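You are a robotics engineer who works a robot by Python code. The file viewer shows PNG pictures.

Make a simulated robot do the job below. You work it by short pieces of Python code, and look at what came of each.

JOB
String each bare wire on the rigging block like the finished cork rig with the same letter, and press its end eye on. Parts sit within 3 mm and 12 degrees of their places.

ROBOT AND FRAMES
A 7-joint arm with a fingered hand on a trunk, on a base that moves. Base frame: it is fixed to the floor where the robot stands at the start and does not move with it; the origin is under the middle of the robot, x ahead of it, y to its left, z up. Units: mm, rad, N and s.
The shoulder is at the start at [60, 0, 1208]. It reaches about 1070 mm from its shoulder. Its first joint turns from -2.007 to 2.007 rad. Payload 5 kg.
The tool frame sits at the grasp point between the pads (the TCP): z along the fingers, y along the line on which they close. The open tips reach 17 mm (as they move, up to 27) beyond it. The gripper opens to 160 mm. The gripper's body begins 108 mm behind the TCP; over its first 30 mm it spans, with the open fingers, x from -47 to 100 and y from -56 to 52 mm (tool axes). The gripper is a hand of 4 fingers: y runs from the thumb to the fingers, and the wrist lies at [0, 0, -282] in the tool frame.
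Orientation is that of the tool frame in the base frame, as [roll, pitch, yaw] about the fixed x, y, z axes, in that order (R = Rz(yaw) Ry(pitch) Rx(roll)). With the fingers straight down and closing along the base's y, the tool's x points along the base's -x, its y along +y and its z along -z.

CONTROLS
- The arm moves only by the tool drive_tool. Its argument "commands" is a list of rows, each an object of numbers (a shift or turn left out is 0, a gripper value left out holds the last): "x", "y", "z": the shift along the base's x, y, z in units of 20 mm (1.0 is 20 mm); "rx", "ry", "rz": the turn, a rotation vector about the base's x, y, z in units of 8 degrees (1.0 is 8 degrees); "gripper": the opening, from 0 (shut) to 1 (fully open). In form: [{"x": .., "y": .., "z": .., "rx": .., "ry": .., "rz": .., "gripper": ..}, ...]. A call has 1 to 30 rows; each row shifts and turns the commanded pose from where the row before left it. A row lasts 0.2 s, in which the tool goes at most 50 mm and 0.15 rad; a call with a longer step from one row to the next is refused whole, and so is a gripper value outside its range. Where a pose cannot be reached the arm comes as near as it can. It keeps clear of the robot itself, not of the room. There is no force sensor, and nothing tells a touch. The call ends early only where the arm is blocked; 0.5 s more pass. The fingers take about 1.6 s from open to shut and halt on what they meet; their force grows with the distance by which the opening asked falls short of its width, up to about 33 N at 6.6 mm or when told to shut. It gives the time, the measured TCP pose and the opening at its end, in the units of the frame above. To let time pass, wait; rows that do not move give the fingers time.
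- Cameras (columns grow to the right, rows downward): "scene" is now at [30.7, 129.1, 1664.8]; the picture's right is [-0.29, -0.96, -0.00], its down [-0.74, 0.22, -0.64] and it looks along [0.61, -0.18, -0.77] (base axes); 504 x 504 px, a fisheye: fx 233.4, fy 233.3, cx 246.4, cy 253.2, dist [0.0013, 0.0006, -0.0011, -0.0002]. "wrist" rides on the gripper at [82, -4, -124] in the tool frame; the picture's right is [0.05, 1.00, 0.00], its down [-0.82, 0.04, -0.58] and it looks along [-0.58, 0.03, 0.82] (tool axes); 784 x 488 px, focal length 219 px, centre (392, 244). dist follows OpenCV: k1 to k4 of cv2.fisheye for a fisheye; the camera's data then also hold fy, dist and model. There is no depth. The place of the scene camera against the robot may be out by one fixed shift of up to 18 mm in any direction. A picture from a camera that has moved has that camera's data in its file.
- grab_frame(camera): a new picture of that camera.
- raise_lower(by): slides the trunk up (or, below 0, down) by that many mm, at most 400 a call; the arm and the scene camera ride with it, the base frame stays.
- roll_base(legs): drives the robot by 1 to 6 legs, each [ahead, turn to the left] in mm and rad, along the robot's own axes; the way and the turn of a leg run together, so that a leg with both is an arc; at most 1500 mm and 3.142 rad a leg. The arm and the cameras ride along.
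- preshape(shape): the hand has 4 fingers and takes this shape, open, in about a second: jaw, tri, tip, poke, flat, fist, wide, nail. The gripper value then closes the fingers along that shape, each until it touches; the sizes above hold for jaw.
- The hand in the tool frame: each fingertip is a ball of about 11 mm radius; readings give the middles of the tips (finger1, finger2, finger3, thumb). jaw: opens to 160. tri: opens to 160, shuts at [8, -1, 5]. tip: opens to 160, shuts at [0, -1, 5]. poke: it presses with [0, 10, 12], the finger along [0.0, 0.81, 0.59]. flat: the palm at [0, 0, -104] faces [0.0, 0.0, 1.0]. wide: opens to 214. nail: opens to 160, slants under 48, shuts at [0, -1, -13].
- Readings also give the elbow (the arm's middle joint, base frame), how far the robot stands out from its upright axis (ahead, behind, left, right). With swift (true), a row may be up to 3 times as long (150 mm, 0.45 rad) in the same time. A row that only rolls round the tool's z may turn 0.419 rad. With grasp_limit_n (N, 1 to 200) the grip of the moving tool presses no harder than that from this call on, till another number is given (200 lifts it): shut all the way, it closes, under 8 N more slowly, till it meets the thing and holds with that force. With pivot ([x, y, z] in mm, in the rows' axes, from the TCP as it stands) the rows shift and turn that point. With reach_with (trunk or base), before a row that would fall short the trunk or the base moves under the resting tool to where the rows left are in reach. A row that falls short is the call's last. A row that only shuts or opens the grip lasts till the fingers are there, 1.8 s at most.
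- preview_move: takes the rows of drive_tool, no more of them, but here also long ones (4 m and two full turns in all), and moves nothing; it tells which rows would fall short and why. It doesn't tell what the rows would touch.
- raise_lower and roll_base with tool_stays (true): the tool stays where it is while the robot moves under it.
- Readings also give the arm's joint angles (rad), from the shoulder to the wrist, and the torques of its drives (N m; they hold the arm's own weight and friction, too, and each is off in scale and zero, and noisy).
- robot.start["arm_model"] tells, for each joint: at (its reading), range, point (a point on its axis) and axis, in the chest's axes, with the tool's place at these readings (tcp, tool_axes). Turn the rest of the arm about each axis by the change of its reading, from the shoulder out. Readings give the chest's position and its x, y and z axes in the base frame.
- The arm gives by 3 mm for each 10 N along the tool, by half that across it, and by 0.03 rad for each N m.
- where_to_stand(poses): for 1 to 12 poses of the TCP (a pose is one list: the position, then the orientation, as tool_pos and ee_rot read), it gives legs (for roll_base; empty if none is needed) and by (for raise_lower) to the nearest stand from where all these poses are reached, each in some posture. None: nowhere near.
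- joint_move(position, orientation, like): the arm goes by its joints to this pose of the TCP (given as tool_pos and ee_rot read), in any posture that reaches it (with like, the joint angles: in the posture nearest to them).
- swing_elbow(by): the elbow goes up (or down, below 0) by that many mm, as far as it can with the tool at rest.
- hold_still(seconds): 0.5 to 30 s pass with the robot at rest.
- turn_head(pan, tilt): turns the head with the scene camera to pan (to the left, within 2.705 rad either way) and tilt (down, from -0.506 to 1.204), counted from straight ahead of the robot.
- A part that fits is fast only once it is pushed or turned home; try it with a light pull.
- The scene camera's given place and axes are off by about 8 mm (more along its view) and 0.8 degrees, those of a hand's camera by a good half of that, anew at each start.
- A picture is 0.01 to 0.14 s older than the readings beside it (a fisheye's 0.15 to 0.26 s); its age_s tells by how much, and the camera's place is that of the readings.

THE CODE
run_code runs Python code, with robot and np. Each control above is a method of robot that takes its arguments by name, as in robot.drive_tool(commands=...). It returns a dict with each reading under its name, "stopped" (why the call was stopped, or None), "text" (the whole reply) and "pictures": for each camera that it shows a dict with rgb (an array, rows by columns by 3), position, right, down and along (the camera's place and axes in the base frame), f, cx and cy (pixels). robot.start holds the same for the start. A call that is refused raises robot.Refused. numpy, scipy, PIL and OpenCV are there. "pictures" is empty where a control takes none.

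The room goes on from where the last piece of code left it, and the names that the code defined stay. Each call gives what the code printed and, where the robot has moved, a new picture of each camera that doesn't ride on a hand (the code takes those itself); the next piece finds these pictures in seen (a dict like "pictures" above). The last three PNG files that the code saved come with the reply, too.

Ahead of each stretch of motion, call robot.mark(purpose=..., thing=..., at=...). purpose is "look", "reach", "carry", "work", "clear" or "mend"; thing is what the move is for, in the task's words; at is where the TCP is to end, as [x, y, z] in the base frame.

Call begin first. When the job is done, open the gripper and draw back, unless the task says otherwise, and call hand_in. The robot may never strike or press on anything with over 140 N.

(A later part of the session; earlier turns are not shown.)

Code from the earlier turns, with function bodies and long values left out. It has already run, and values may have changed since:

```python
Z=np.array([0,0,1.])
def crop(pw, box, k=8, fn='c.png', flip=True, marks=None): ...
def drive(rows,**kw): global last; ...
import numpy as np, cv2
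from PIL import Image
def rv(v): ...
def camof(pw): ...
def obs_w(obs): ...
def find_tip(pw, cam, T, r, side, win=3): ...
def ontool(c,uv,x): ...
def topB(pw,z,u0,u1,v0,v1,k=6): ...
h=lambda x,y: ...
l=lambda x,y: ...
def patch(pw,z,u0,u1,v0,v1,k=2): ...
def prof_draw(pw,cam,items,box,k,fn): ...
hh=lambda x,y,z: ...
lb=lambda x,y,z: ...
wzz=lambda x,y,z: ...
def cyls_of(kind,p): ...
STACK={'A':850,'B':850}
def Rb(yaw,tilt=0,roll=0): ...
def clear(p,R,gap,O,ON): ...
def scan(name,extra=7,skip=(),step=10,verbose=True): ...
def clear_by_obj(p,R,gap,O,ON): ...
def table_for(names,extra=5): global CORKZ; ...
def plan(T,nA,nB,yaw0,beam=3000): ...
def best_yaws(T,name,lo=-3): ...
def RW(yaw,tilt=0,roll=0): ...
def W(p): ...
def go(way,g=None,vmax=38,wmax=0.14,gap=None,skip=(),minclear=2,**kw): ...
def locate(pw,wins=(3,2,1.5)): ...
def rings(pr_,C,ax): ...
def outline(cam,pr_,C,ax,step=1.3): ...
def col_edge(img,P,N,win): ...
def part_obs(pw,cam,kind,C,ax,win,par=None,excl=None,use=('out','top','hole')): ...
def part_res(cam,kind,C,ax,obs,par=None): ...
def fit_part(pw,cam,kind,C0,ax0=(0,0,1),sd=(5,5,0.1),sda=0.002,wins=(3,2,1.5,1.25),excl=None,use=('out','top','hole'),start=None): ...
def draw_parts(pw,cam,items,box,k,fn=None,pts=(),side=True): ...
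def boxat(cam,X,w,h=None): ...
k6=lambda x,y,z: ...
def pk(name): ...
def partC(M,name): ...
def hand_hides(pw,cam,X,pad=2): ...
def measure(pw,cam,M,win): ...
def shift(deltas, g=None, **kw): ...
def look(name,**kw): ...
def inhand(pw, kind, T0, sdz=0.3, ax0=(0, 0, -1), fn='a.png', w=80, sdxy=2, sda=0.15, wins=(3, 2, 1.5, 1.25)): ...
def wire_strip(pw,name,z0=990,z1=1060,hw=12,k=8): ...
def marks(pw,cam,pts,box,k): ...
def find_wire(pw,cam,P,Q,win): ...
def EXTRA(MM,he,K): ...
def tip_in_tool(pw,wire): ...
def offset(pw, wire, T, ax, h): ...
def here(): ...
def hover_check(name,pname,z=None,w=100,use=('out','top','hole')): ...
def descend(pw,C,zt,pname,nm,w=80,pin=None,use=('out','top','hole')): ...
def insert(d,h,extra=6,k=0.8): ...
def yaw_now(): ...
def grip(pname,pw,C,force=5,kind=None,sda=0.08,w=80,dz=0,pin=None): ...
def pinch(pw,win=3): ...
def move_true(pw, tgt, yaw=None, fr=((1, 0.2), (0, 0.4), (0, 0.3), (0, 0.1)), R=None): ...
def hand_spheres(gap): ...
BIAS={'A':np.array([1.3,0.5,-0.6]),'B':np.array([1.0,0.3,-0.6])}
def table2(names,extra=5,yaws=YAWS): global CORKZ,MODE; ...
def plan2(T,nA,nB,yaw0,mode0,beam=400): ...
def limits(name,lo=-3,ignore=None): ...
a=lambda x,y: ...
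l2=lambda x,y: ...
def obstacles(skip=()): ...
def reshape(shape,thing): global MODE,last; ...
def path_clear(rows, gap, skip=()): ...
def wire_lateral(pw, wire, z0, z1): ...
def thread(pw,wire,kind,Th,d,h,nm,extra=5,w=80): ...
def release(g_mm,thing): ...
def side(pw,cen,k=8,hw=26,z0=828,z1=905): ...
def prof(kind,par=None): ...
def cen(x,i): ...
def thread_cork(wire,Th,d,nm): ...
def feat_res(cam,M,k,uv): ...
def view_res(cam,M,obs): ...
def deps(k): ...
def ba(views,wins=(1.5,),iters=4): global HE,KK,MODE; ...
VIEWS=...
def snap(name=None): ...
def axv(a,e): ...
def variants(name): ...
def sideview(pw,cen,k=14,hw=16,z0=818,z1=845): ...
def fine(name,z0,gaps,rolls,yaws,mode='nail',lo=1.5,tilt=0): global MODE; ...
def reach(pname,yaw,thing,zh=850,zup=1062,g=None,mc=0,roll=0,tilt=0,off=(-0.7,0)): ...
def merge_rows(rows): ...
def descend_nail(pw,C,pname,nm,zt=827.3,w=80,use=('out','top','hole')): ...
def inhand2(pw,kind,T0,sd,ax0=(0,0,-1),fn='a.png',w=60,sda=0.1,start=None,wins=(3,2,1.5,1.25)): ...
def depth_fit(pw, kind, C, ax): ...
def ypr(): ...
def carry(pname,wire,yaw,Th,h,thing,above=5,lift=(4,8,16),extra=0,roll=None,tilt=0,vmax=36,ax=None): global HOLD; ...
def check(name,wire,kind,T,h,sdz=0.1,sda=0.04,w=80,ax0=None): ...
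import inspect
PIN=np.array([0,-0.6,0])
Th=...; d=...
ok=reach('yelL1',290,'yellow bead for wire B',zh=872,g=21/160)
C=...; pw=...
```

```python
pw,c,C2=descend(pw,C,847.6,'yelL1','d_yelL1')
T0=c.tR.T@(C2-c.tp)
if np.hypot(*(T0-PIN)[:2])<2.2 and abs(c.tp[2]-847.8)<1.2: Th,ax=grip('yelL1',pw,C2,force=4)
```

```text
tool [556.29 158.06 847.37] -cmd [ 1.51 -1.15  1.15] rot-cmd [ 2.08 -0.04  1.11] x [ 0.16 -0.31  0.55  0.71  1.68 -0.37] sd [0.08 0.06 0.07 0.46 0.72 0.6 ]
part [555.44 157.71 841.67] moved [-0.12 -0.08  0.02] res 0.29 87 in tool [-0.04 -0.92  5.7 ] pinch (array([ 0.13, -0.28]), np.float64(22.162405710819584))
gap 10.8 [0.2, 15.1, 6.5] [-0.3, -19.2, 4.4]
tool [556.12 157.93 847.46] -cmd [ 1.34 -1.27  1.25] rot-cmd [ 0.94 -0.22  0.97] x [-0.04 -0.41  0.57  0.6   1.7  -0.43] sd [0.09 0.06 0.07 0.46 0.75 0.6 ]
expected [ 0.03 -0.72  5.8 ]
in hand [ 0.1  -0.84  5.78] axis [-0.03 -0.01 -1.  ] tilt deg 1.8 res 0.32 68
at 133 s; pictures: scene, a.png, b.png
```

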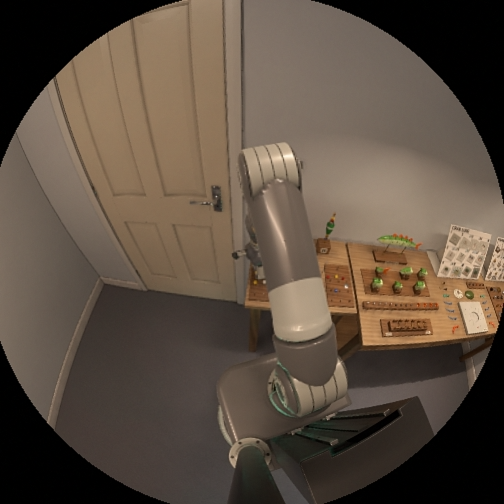

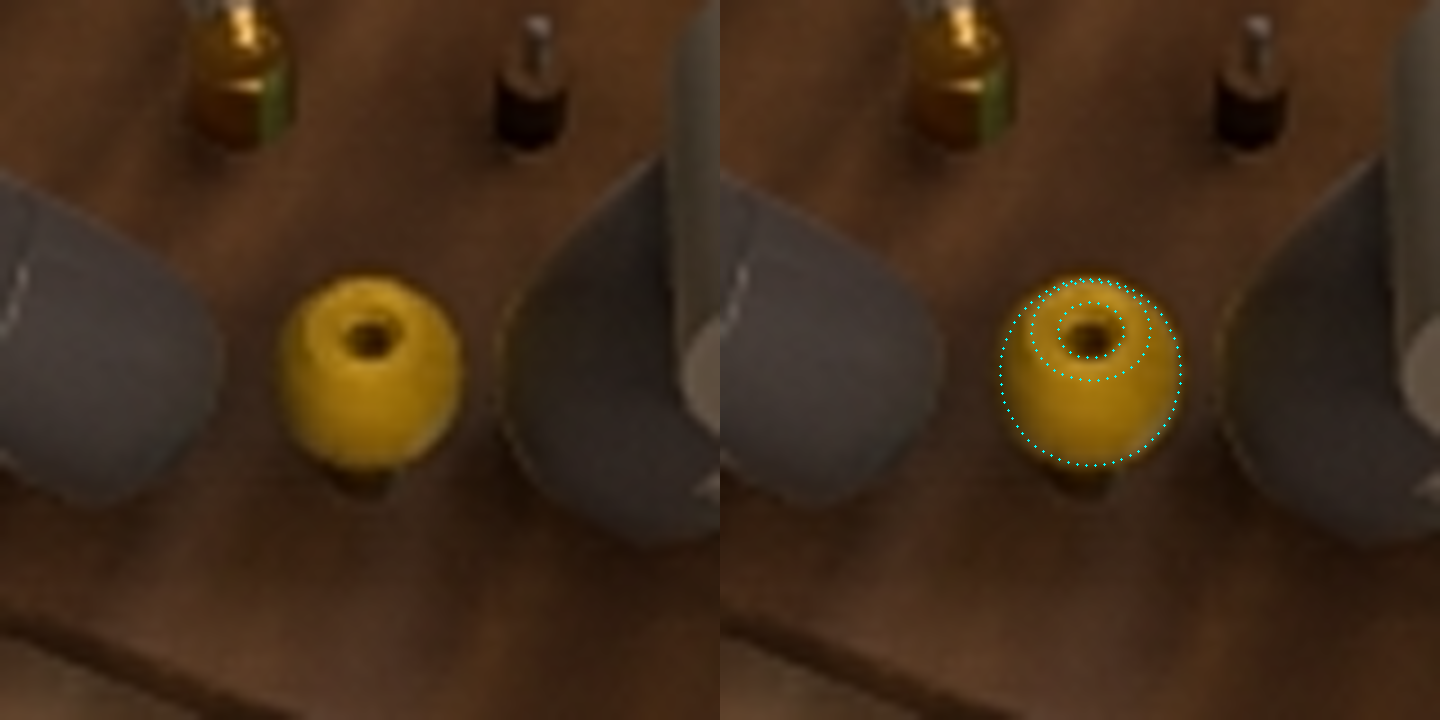

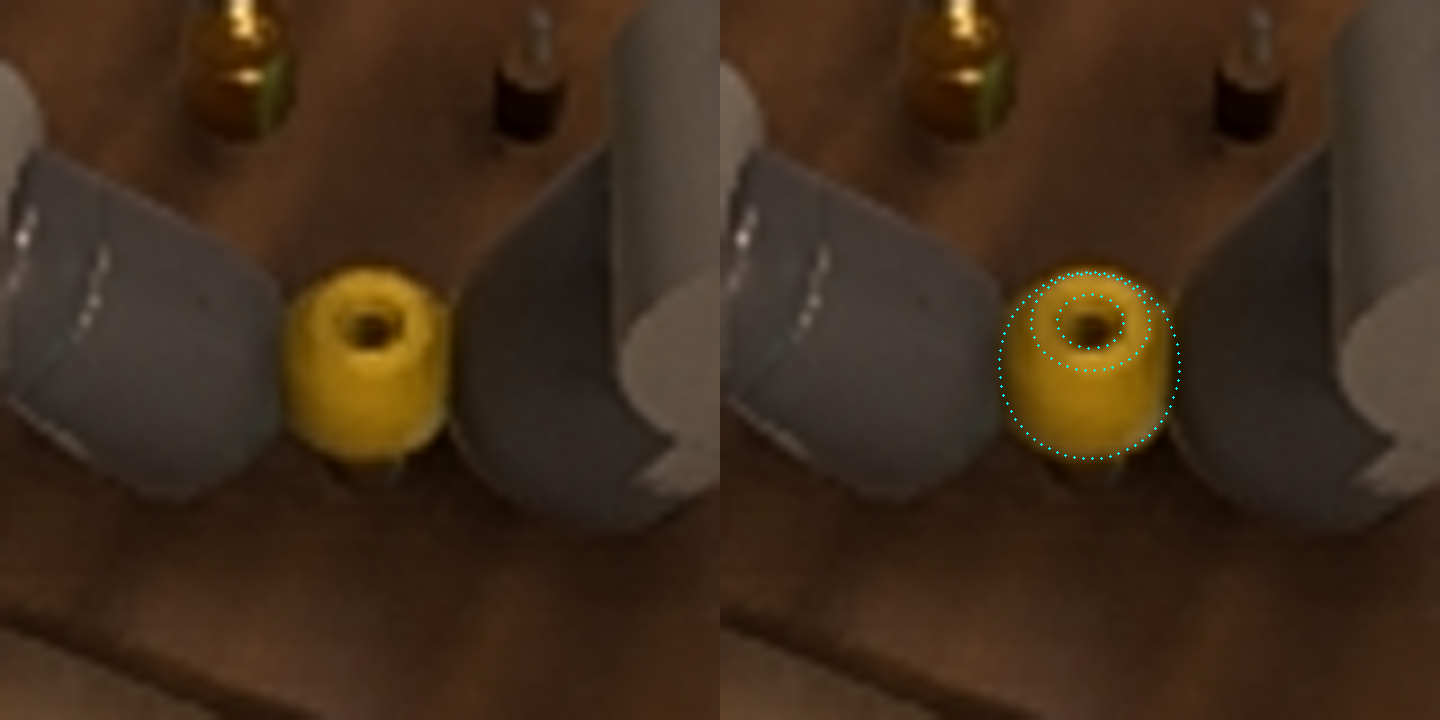

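```python
BIAS['B']=np.array([1.6,-0.2,-0.2])
ok=carry('yelL1','B',290,Th,12,'yellow bead for wire B',lift=(4,8,16))
if ok: pw,c,Th,ax,d=check('w_yelL1','B','bead',Th,12)
```

```text
18 (np.float64(8.227559642006401), 'thumb', 'wireA', array([ 524.,    4., 1061.])) every row is in reach
tcpB [ 503.73  -95.56 1044.65] rot [-3.141, 0.002, 1.508] gap 10.4 q [0.332, 0.328, -0.387, 2.025, -0.086, 0.955, -1.007] t 137.1
tool [ 505.54  -95.9  1043.88] -cmd [ 1.81 -0.34 -0.77] rot-cmd [1.91 0.62 1.31] x [ 0.46 -0.35 -0.5   1.2   1.46 -0.32] sd [0.09 0.09 0.16 0.39 0.48 0.49]
in hand [-0.41 -0.27  5.78] axis [ 0.02 -0.04 -1.  ] tilt deg 2.5 res 0.3 64
offset [-1.16  0.46 -4.44] in tool [ 0.83 -0.93  4.44] gap 10.4
at 137 s; pictures: scene, a.png
```

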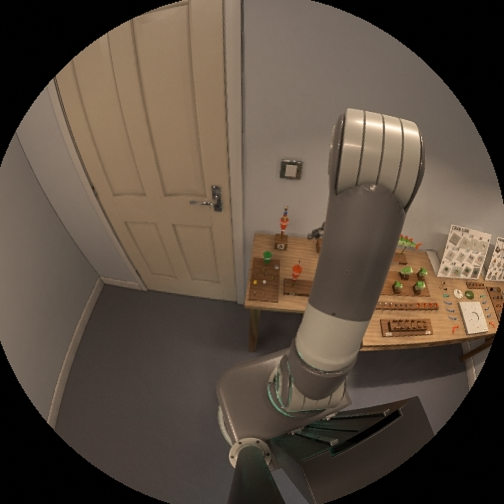

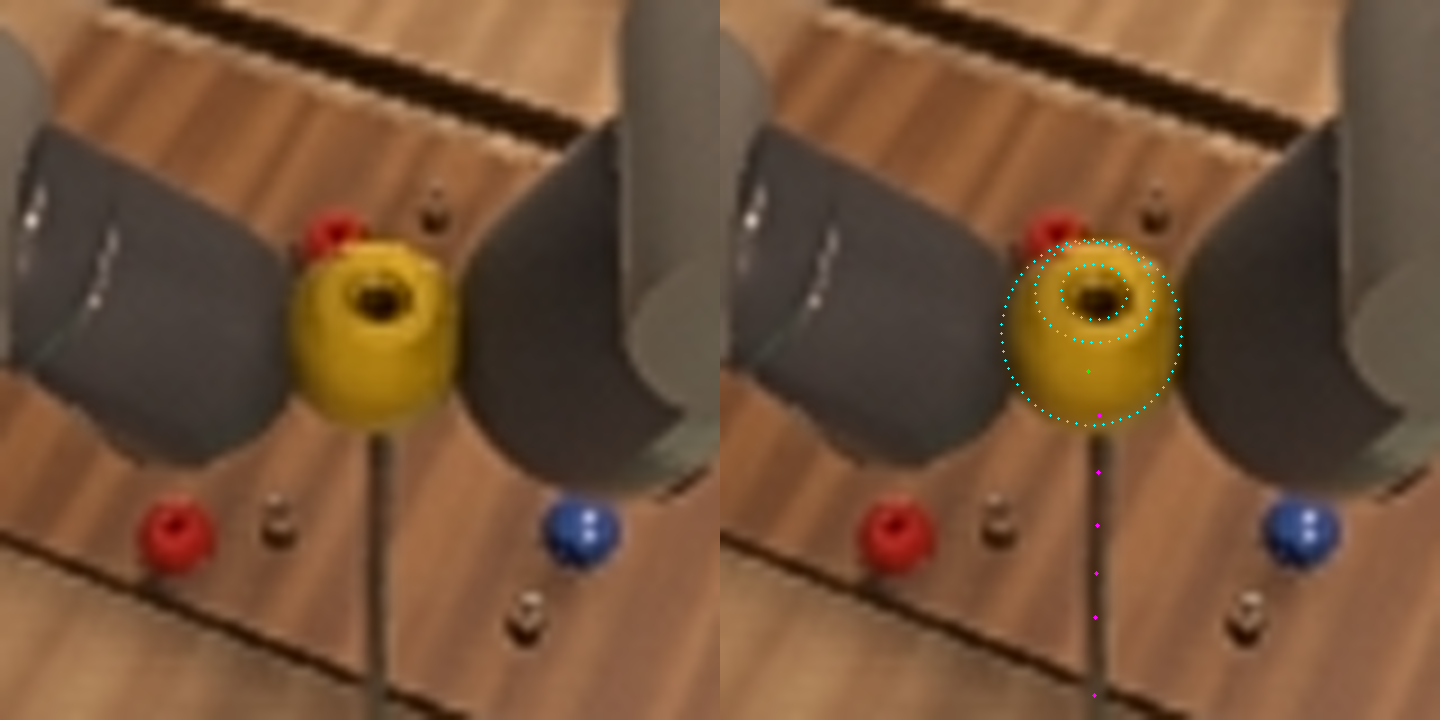

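```python
ok=thread(pw,'B','bead',Th,d,12,'t_yelL1')
```

```text
lateral 0.9 -0.06 d [-1.16  0.46 -4.44]
tool [ 504.34  -95.78 1022.93] -cmd [ 1.54 -0.59 -0.28] rot-cmd [ 1.58 -0.02  0.92] x [ 0.49  0.15 -0.17  0.4   2.18  0.76] sd [0.09 0.09 0.16 0.38 0.51 0.56]
in hand [-0.43 -0.17  5.77] axis [ 0. -0. -1.] tilt deg 0.3 res 0.3 64
offset [ 0.16  0.3  16.51] in tool [  0.23   0.23 -16.51] gap 10.4
threaded
at 139 s; pictures: scene, a.png, thr.png
```

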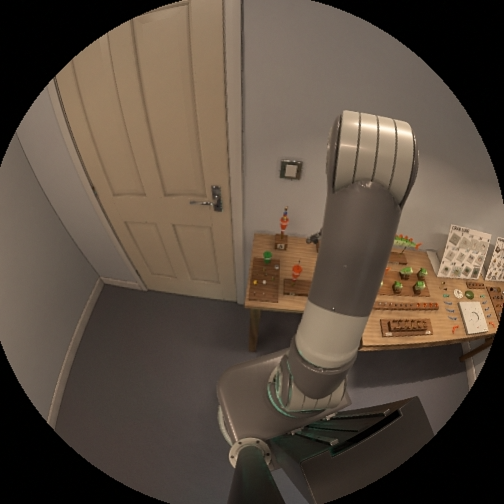

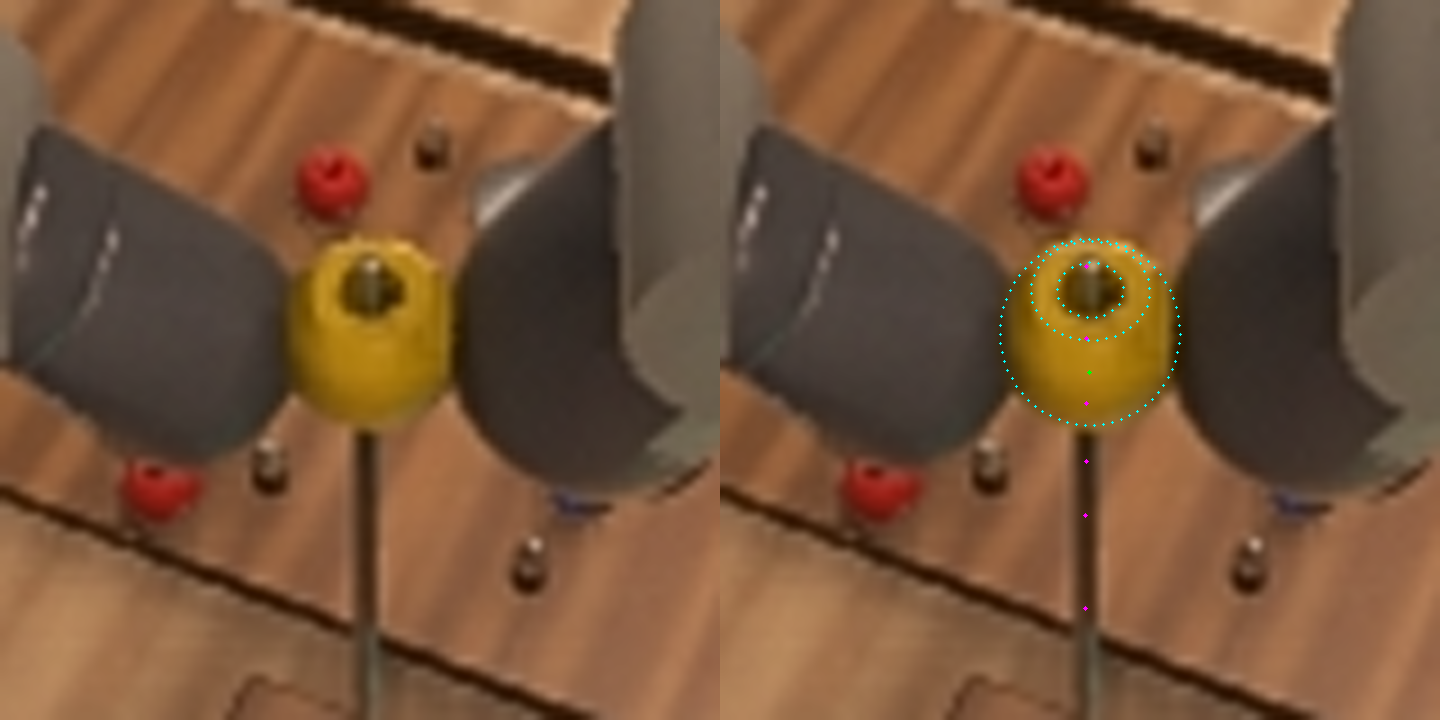

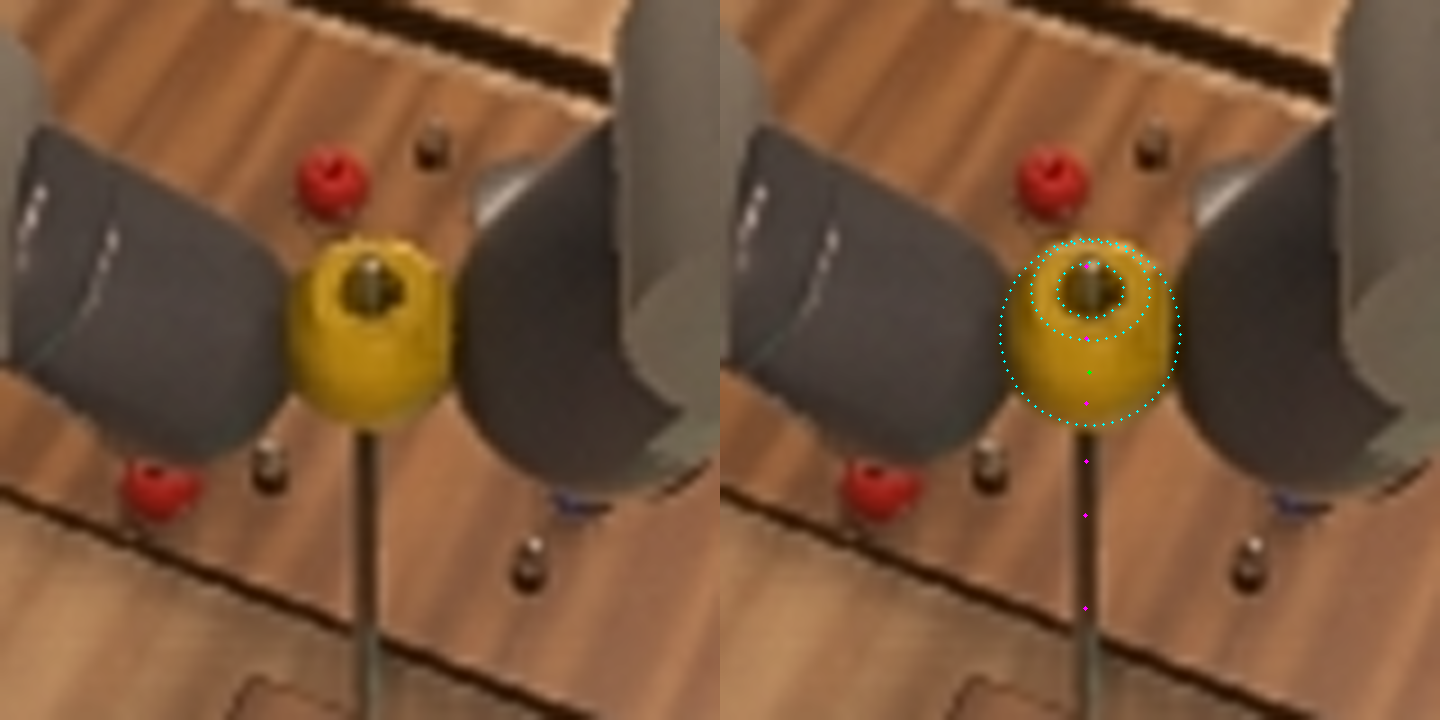

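```python
release(24,'yellow bead for wire B'); STACK['B']+=12
fine('green',889,(50,32),(0,),range(240,375,10),mode='tip',lo=3)
ok=reach('green',295,'green cork for wire B',zh=925,g=50/160)
if ok: pw,c,C=hover_check('h_green','green',w=120)
```

```text
gap 22.3
green 0 280:13.2(spl-rig) 290:25.0(thu-eye1) 300:27.7(thu-eye1) 310:30.8(thu-eye1) 320:34.1(thu-eye1) 330:37.6(thu-eye1) 340:37.8(fin-peg) 350:37.8(fin-peg) 360:37.8(fin-peg) 370:35.3(fin-eye1)
14 (np.float64(3.474023167538178), 'splay', 'rig', array([ 587.,   57., 1065.])) every row is in reach
tcpB [619.99 117.98 925.  ] rot [-3.136, 0.0, 1.594] gap 50.1 q [0.068, 0.737, -0.239, 1.698, 0.009, 0.862, -0.672] t 143.4
tool [620.36 116.04 925.78] -cmd [ 0.38 -1.95  0.78] rot-cmd [ 5.52 -1.73  1.62] x [-0.29 -0.49  0.18 -0.98 -0.72  0.65] sd [0.07 0.1  0.15 0.61 0.48 0.46]
part [619.71 118.48 865.63] moved [-0.97  0.5  -0.02] res 0.15 222 in tool [ 2.6   0.77 60.14] pinch (array([-0.09,  0.04]), np.float64(50.029595951889924))
at 143 s; pictures: scene, a.png
```

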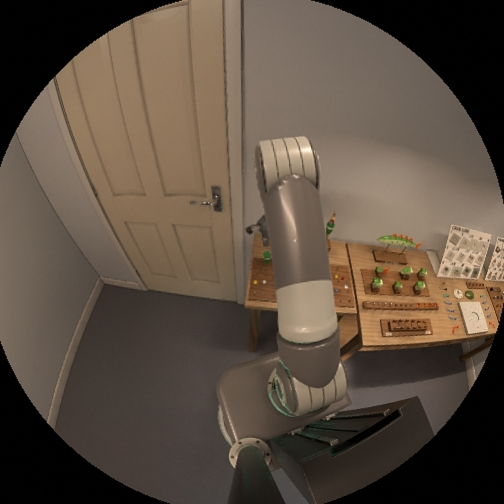

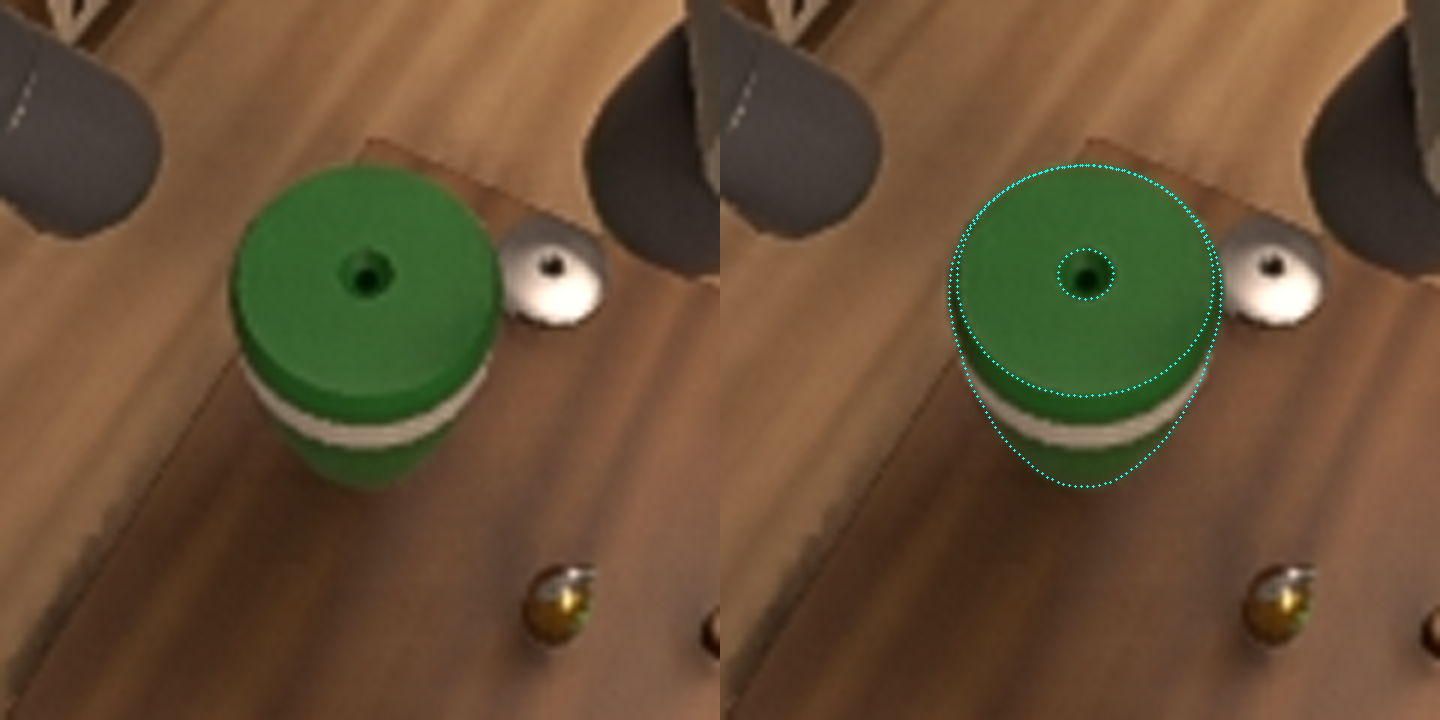

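```python
print([ (k) for k in (VIEWS.keys() if isinstance(VIEWS,dict) else [v.get('name') for v in VIEWS])])
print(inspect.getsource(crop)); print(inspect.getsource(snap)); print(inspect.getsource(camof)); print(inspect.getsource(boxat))
from PIL import Image
Image.fromarray(pw['img'].astype('uint8')[::-1,::-1]).resize((1568,976),Image.LANCZOS).save('a.png')
```

```text
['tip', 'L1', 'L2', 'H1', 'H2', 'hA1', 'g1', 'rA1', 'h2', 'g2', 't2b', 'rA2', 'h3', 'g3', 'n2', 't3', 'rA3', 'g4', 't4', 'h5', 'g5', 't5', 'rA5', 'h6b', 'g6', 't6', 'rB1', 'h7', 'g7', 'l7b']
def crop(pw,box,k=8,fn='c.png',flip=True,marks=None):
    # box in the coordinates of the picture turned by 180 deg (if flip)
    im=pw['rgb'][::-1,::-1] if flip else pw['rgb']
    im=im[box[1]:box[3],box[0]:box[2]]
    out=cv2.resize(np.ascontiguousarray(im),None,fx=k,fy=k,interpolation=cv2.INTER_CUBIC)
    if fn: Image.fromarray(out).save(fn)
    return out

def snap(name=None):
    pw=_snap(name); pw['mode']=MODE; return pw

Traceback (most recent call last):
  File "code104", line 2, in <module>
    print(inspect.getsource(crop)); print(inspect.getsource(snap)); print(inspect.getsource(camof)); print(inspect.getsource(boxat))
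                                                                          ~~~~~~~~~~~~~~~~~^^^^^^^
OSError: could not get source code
at 143 s; pictures: none, as the robot has not moved
```

```python
Image.fromarray(pw['rgb'][::-1,::-1]).resize((1568,976),Image.LANCZOS).save('a.png')
def rigview(p,P,wmm=60,hmm=230,k=3.5):
    c=camof(p); d=np.array(P)-c.o; d[2]=0; d/=np.linalg.norm(d); r=np.cross(d,Z)
    xs=np.arange(-wmm/2,wmm/2,1/k); zs=np.arange(1050,1050-hmm,-1/k)
    X=np.r_[P[:2],0]+xs[None,:,None]*r+zs[:,None,None]*Z
    uv=c.pr(X).astype(np.float32)
    return cv2.remap(p['rgb'],uv[...,0],uv[...,1],cv2.INTER_CUBIC)
ims=[]
for n in ('tip','L1','L2','H1','H2'):
    for P in ([747,56,950],[747,-155,950]):
        try: ims.append(rigview(VIEWS[n] if isinstance(VIEWS,dict) else [v for v in VIEWS if v['name']==n][0],np.array(P,float)))
        except Exception as e: print(n,e)
Image.fromarray(np.hstack(ims)).save('b.png')
```

```text
at 143 s; pictures: a.png
```

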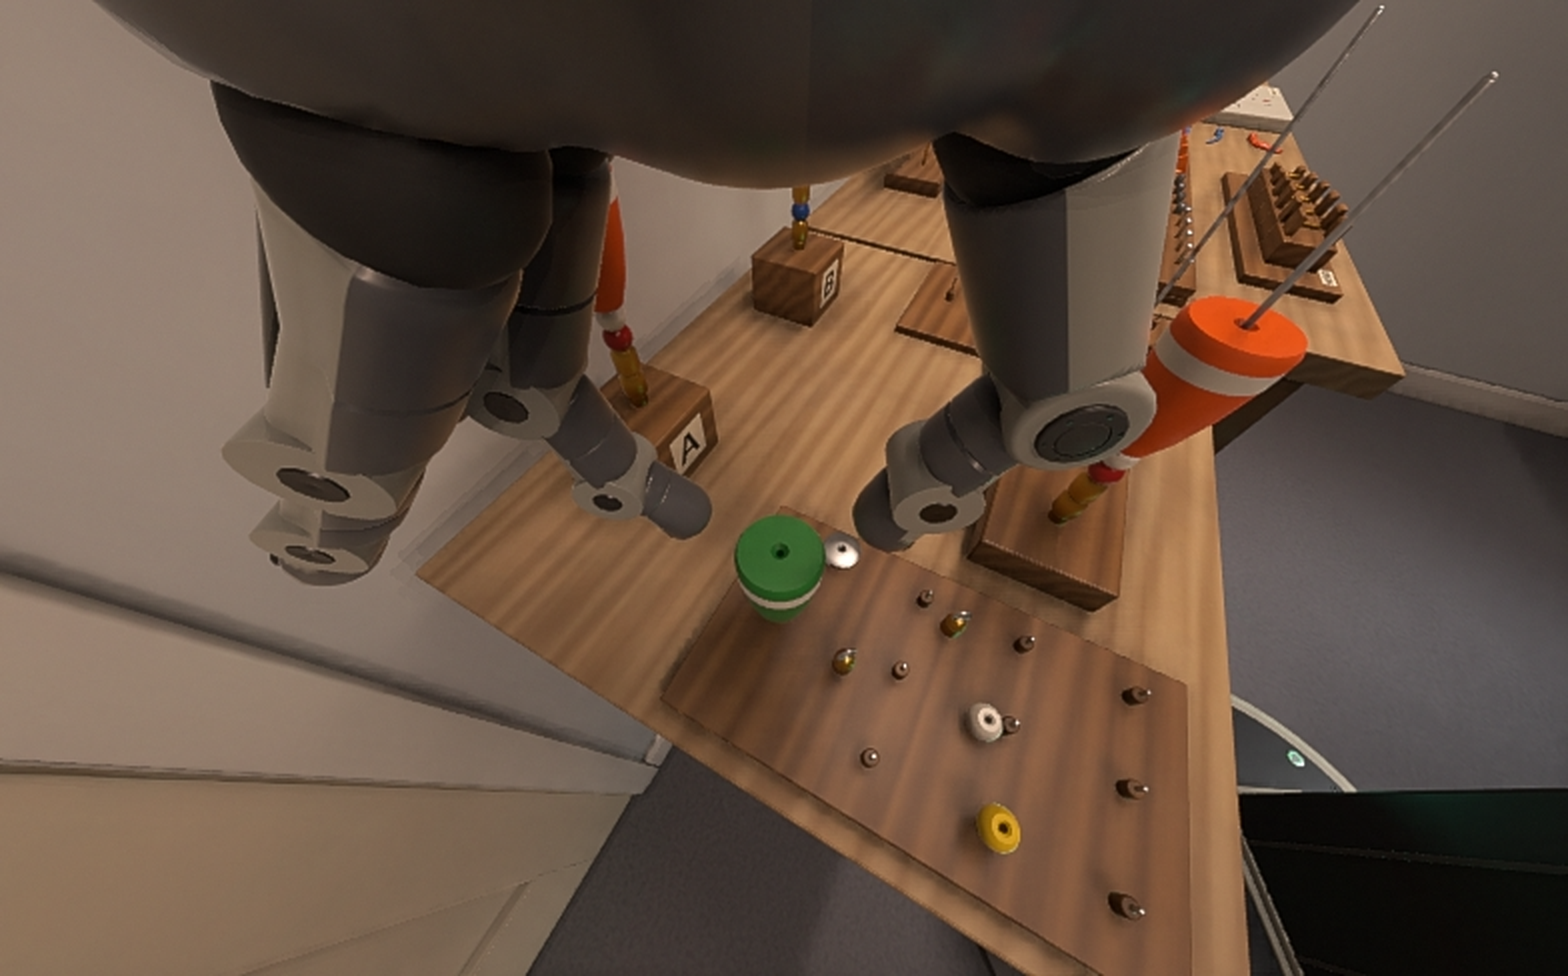

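```python
print([i.shape for i in ims])
Image.fromarray(np.hstack(ims[:6])).save('b.png')
Image.fromarray(np.hstack(ims[6:])).save('c.png')
```

```text
[(805, 210, 3), (805, 210, 3), (805, 210, 3), (805, 210, 3), (805, 210, 3), (805, 210, 3), (805, 210, 3), (805, 210, 3), (805, 210, 3), (805, 210, 3)]
at 143 s; pictures: b.png, c.png
```

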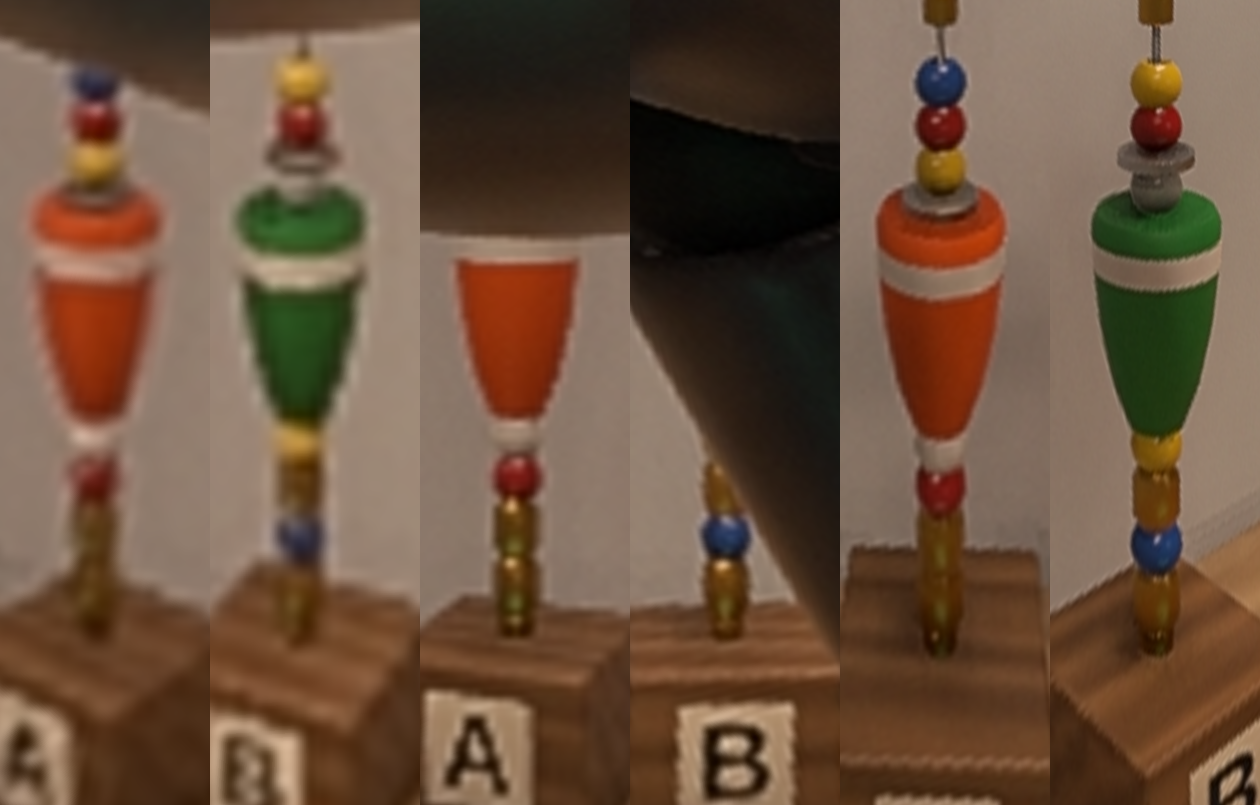

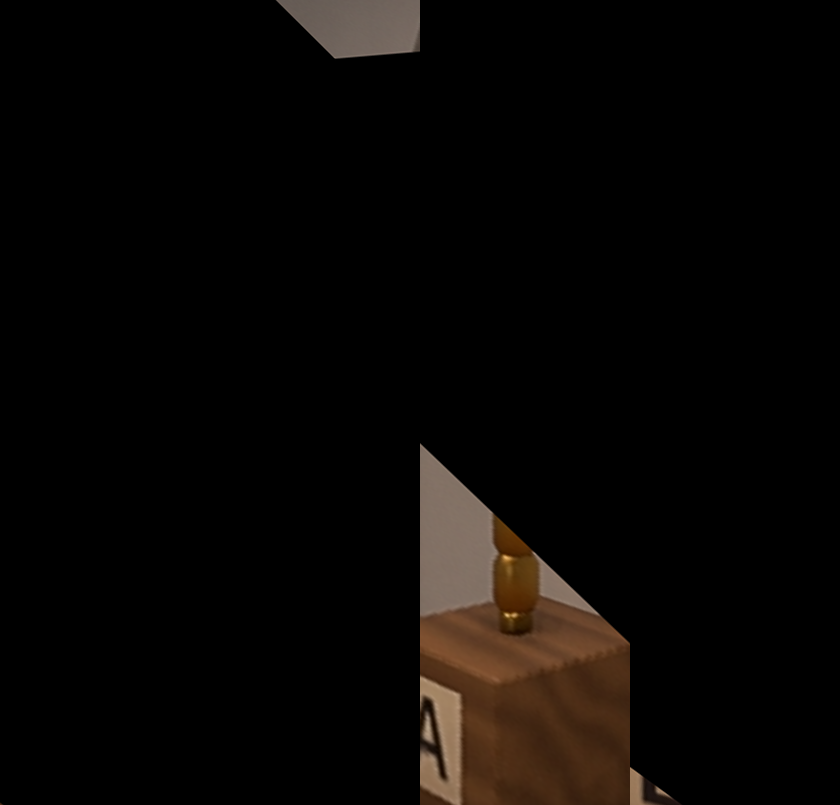

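```python
pw,c=look('h_green2'); 
pw,c,C2=descend(pw,C,889,'green','d_green',w=120)
T0=c.tR.T@(C2-c.tp)
if np.hypot(*(T0-PIN)[:2])<2.5: Th,ax=grip('green',pw,C2,force=6,sda=0.05,w=120)
```

```text
tool [620.36 116.04 925.79] -cmd [ 0.38 -1.95  0.79] rot-cmd [ 5.45 -1.7   1.68] x [-0.29 -0.49  0.2  -0.92 -0.76  0.59] sd [0.07 0.1  0.15 0.61 0.47 0.46]
tool [621.26 119.08 888.55] -cmd [ 1.38 -1.6   0.74] rot-cmd [ 7.92 -0.8   1.6 ] x [ 0.07 -0.56 -0.24 -1.75  3.08  0.48] sd [0.08 0.09 0.13 0.5  0.56 0.39]
part [620.08 118.54 865.54] moved [ 0.37  0.06 -0.11] res 0.17 268 in tool [ 0.02 -1.12 23.02] pinch (array([-0.11, -0.02]), np.float64(50.13569679962546))
gap 32.4 [-0.1, 26.7, 6.7] [-0.4, -28.5, 4.2]
tool [621.29 119.17 888.41] -cmd [ 1.41 -1.51  0.6 ] rot-cmd [ 7.31 -0.92  1.6 ] x [ 0.09 -0.58 -0.28 -1.61  2.65  0.36] sd [0.08 0.09 0.13 0.5  0.56 0.39]
expected [-0.04 -1.19 22.88]
in hand [-0.4  -0.09 22.96] axis [-0.01  0.03 -1.  ] tilt deg 1.9 res 0.14 223
at 146 s; pictures: scene, a.png, b.png
```

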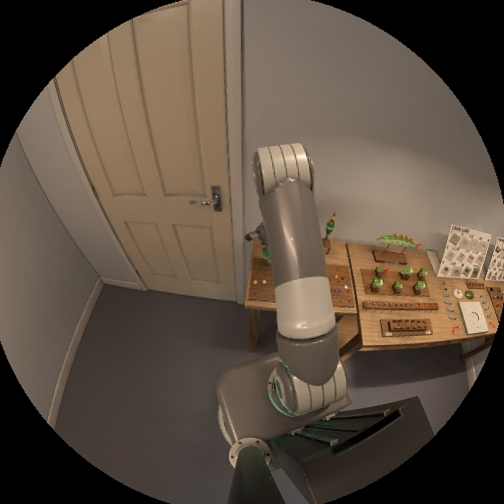

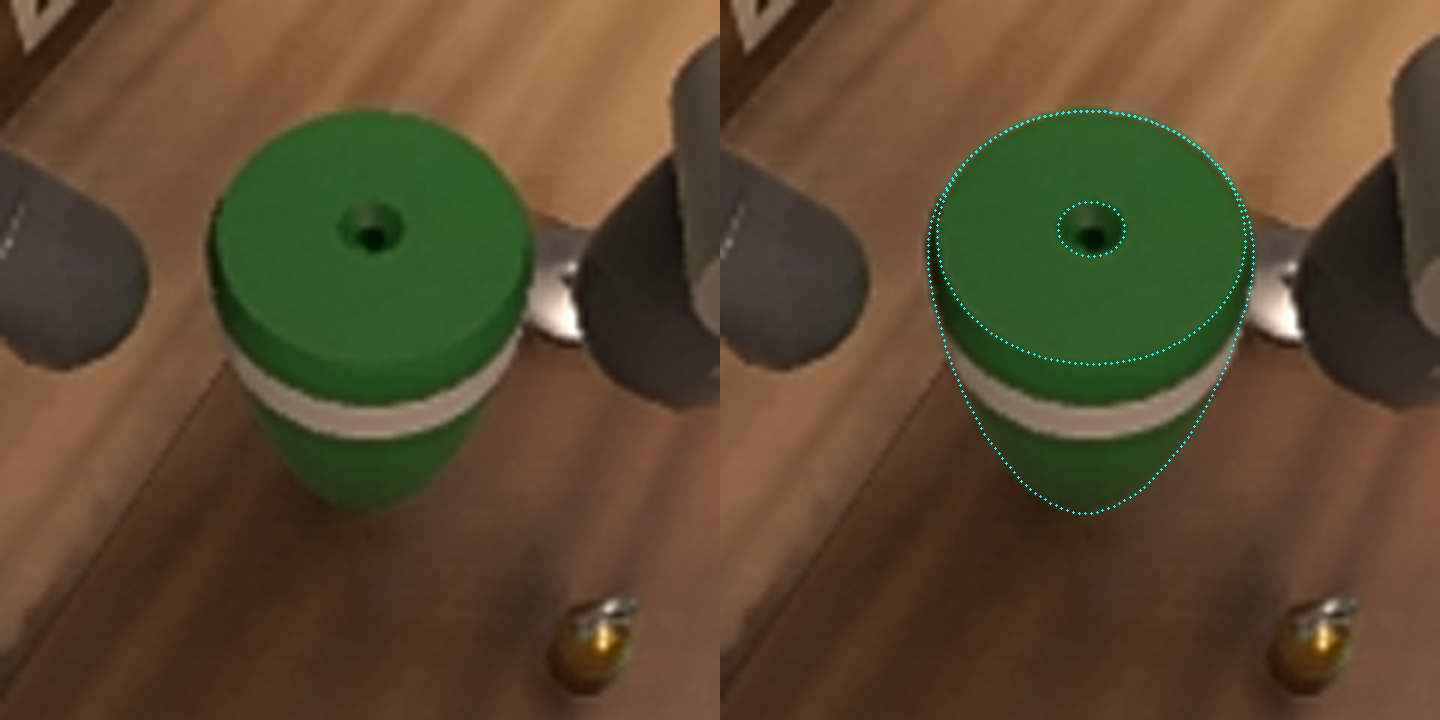

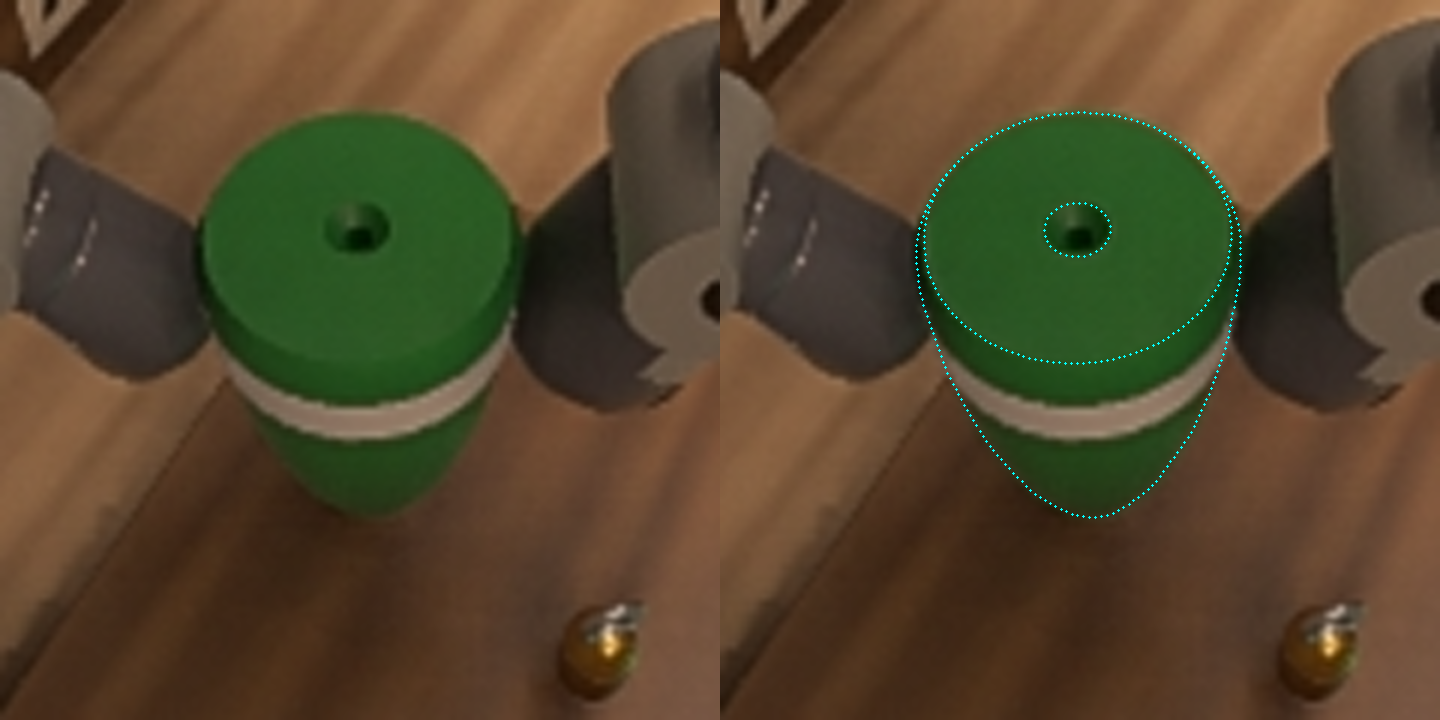

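```python
ok=carry('green','B',305,Th,60,'green cork for wire B',above=6,lift=(4,8,16,28))
if ok: pw,c,Th,ax,d=check('w_green','B','cork',Th,60,sda=0.05,w=120,sdz=0.5); print(wire_lateral(pw,'B',985,1020))
```

```text
18 (np.float64(13.776969148232716), 'splay', 'rig', array([ 586.,   58., 1074.])) every row is in reach
tcpB [ 502.74  -95.37 1086.83] rot [3.14, -0.002, 1.771] gap 32.4 q [0.36, 0.251, -0.353, 1.99, -0.176, 1.073, -1.262] t 150.0
tool [ 504.43  -95.76 1087.33] -cmd [ 1.69 -0.39  0.5 ] rot-cmd [-2.2   1.63 -3.11] x [ 0.05  0.21 -0.95 -0.2  -0.84  1.73] sd [0.15 0.11 0.16 0.39 0.64 0.5 ]
in hand [-0.65  0.09 22.69] axis [-0.    0.04 -1.  ] tilt deg 2.5 res 0.15 227
offset [ 0.69  0.89 -6.99] in tool [0.31 1.06 7.  ] gap 32.4
(1.2427988529843481, 0.10841532088087343, 0.055771752079670084, array([-0.79, -0.61,  0.  ]))
at 150 s; pictures: scene, a.png
```

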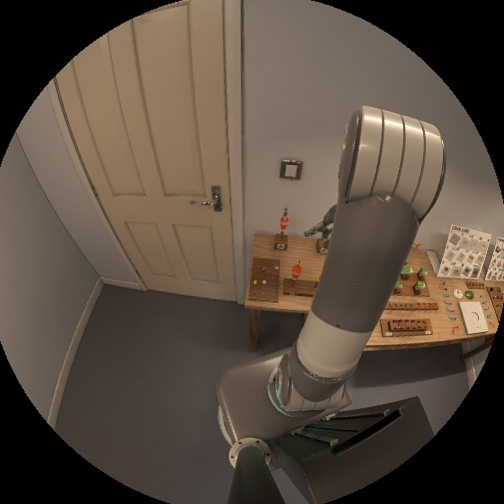

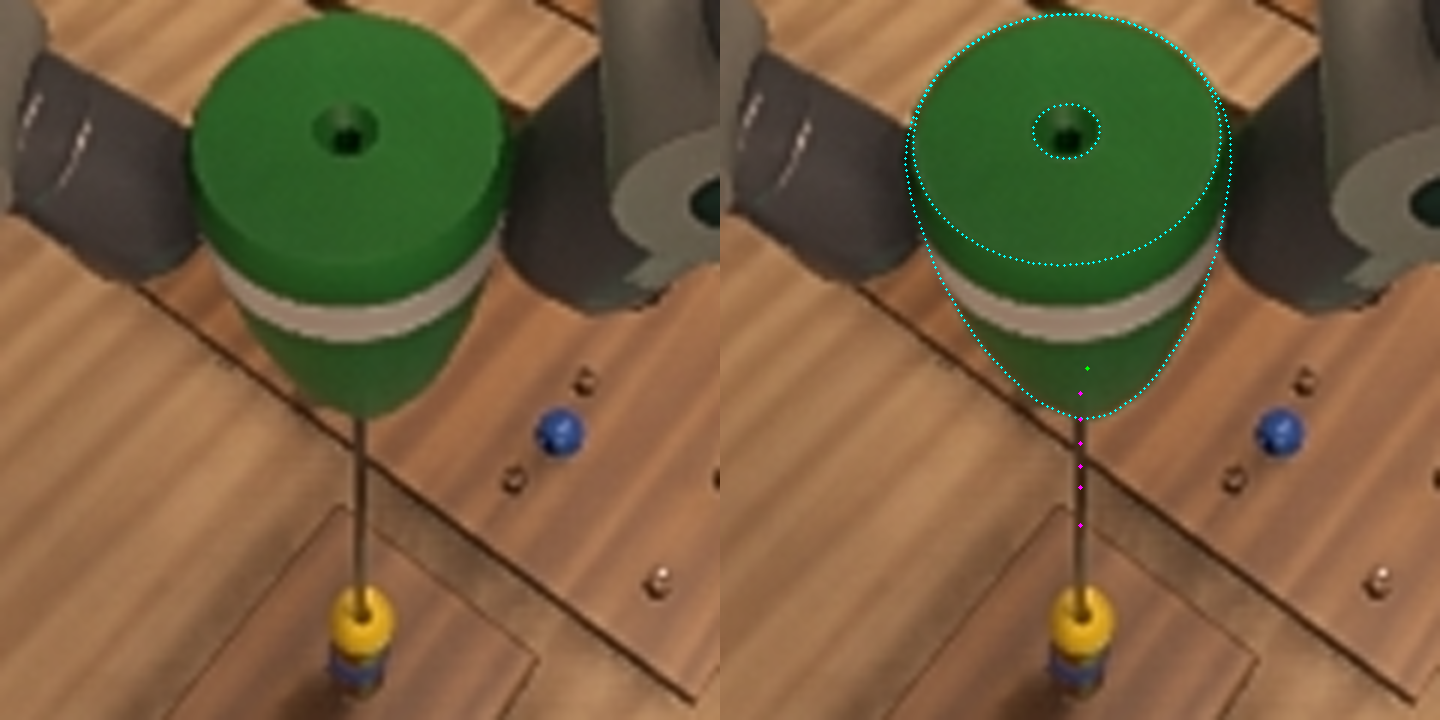

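```python
def upright_step(c,Th,ax,h,d,dz,k=0.85):
    a=c.tR@ax; r=np.cross(a,Z); r=r/np.linalg.norm(r)*np.arccos(np.clip(a@Z,-1,1))
    b=c.tR@(Th-ax*h/2); m=b-rv(r)@b+np.r_[d[:2]*k,dz]
    rows=[]
    for f in (0.65,0.35):
        row=dict(zip('xyz',map(float,W(m*f)/20))); row.update(dict(zip(('rx','ry','rz'),map(float,np.degrees(W(r*f))/8)))); rows.append(row)
    drive(rows)
upright_step(c,Th,ax,60,d,-4)
pw,c,Th,ax,d=check('w_green2','B','cork',Th,60,sda=0.05,w=120,sdz=0.5); print(c.tR@ax,wire_lateral(pw,'B',985,1020))
```

```text
tool [ 503.13  -96.29 1082.33] -cmd [ 1.71 -0.52 -0.5 ] rot-cmd [-0.27  1.74 -2.74] x [ 0.3   0.13 -1.13 -0.59 -0.71 -0.33] sd [0.16 0.11 0.17 0.4  0.68 0.5 ]
in hand [-0.32  0.1  22.35] axis [-0.01  0.04 -1.  ] tilt deg 0.3 res 0.21 212
offset [ 0.38 -0.17 -2.33] in tool [-0.36  0.11  2.34] gap 32.4
[ 0.   -0.01  1.  ] (0.43518562034994795, 0.41730812744318596, 0.031875767216060225, array([-0.74, -0.67,  0.  ]))
at 151 s; pictures: scene, a.png
```

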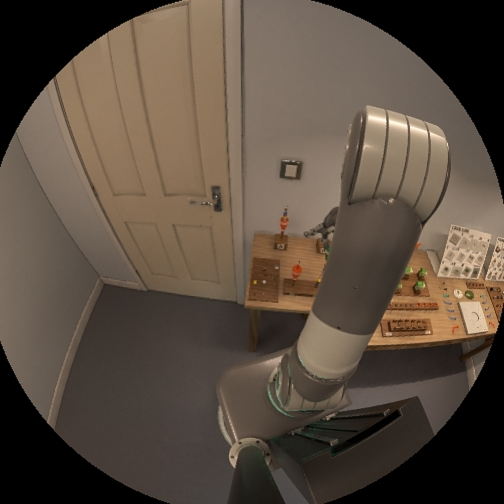

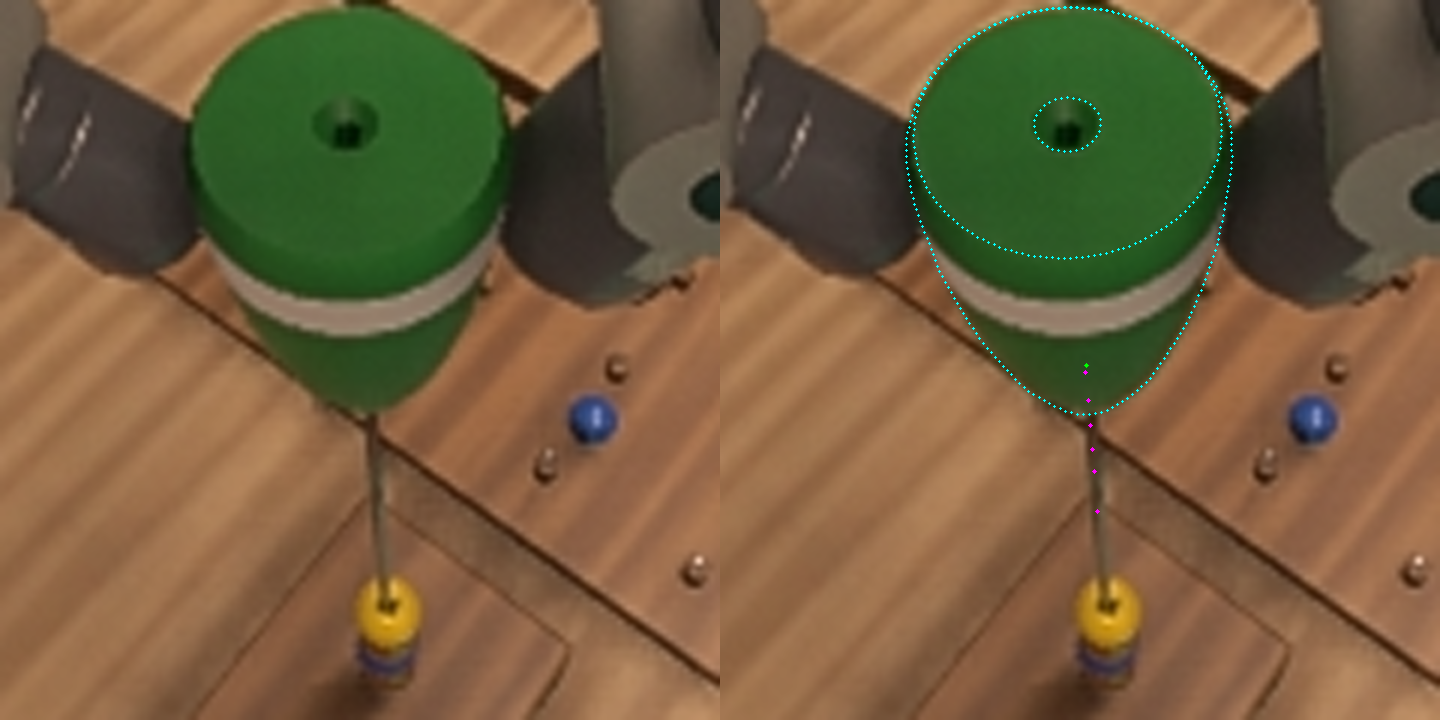

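```python
ok=thread_cork('B',Th,d,'t_green'); print(ok)
```

```text
tool [ 503.44  -97.17 1063.41] -cmd [ 1.72 -1.27 -0.08] rot-cmd [ 0.32  2.29 -2.61] x [ 0.63 -0.48 -0.83 -0.53 -0.41  0.43] sd [0.14 0.1  0.16 0.37 0.64 0.47]
in hand [-0.11  0.16 22.29] axis [-0.02  0.03 -1.  ] tilt deg 1.4 res 0.18 207
offset [ 0.25 -0.06 16.51] in tool [ -0.21   0.87 -16.49] gap 33.3
tool [ 503.2   -96.51 1015.57] -cmd [ 1.35 -0.57  0.56] rot-cmd [ 0.27  2.75 -2.02] x [-0.   -0.51 -0.06 -0.69 -0.05 -0.3 ] sd [0.11 0.08 0.13 0.33 0.56 0.37]
in hand [-0.64  0.25 22.58] axis [ 0.    0.03 -1.  ] tilt deg 0.6 res 0.14 230
offset [-0.3   0.35 64.64] in tool [  0.44   2.67 -64.59] gap 33.3
True
at 154 s; pictures: scene, a.png
```

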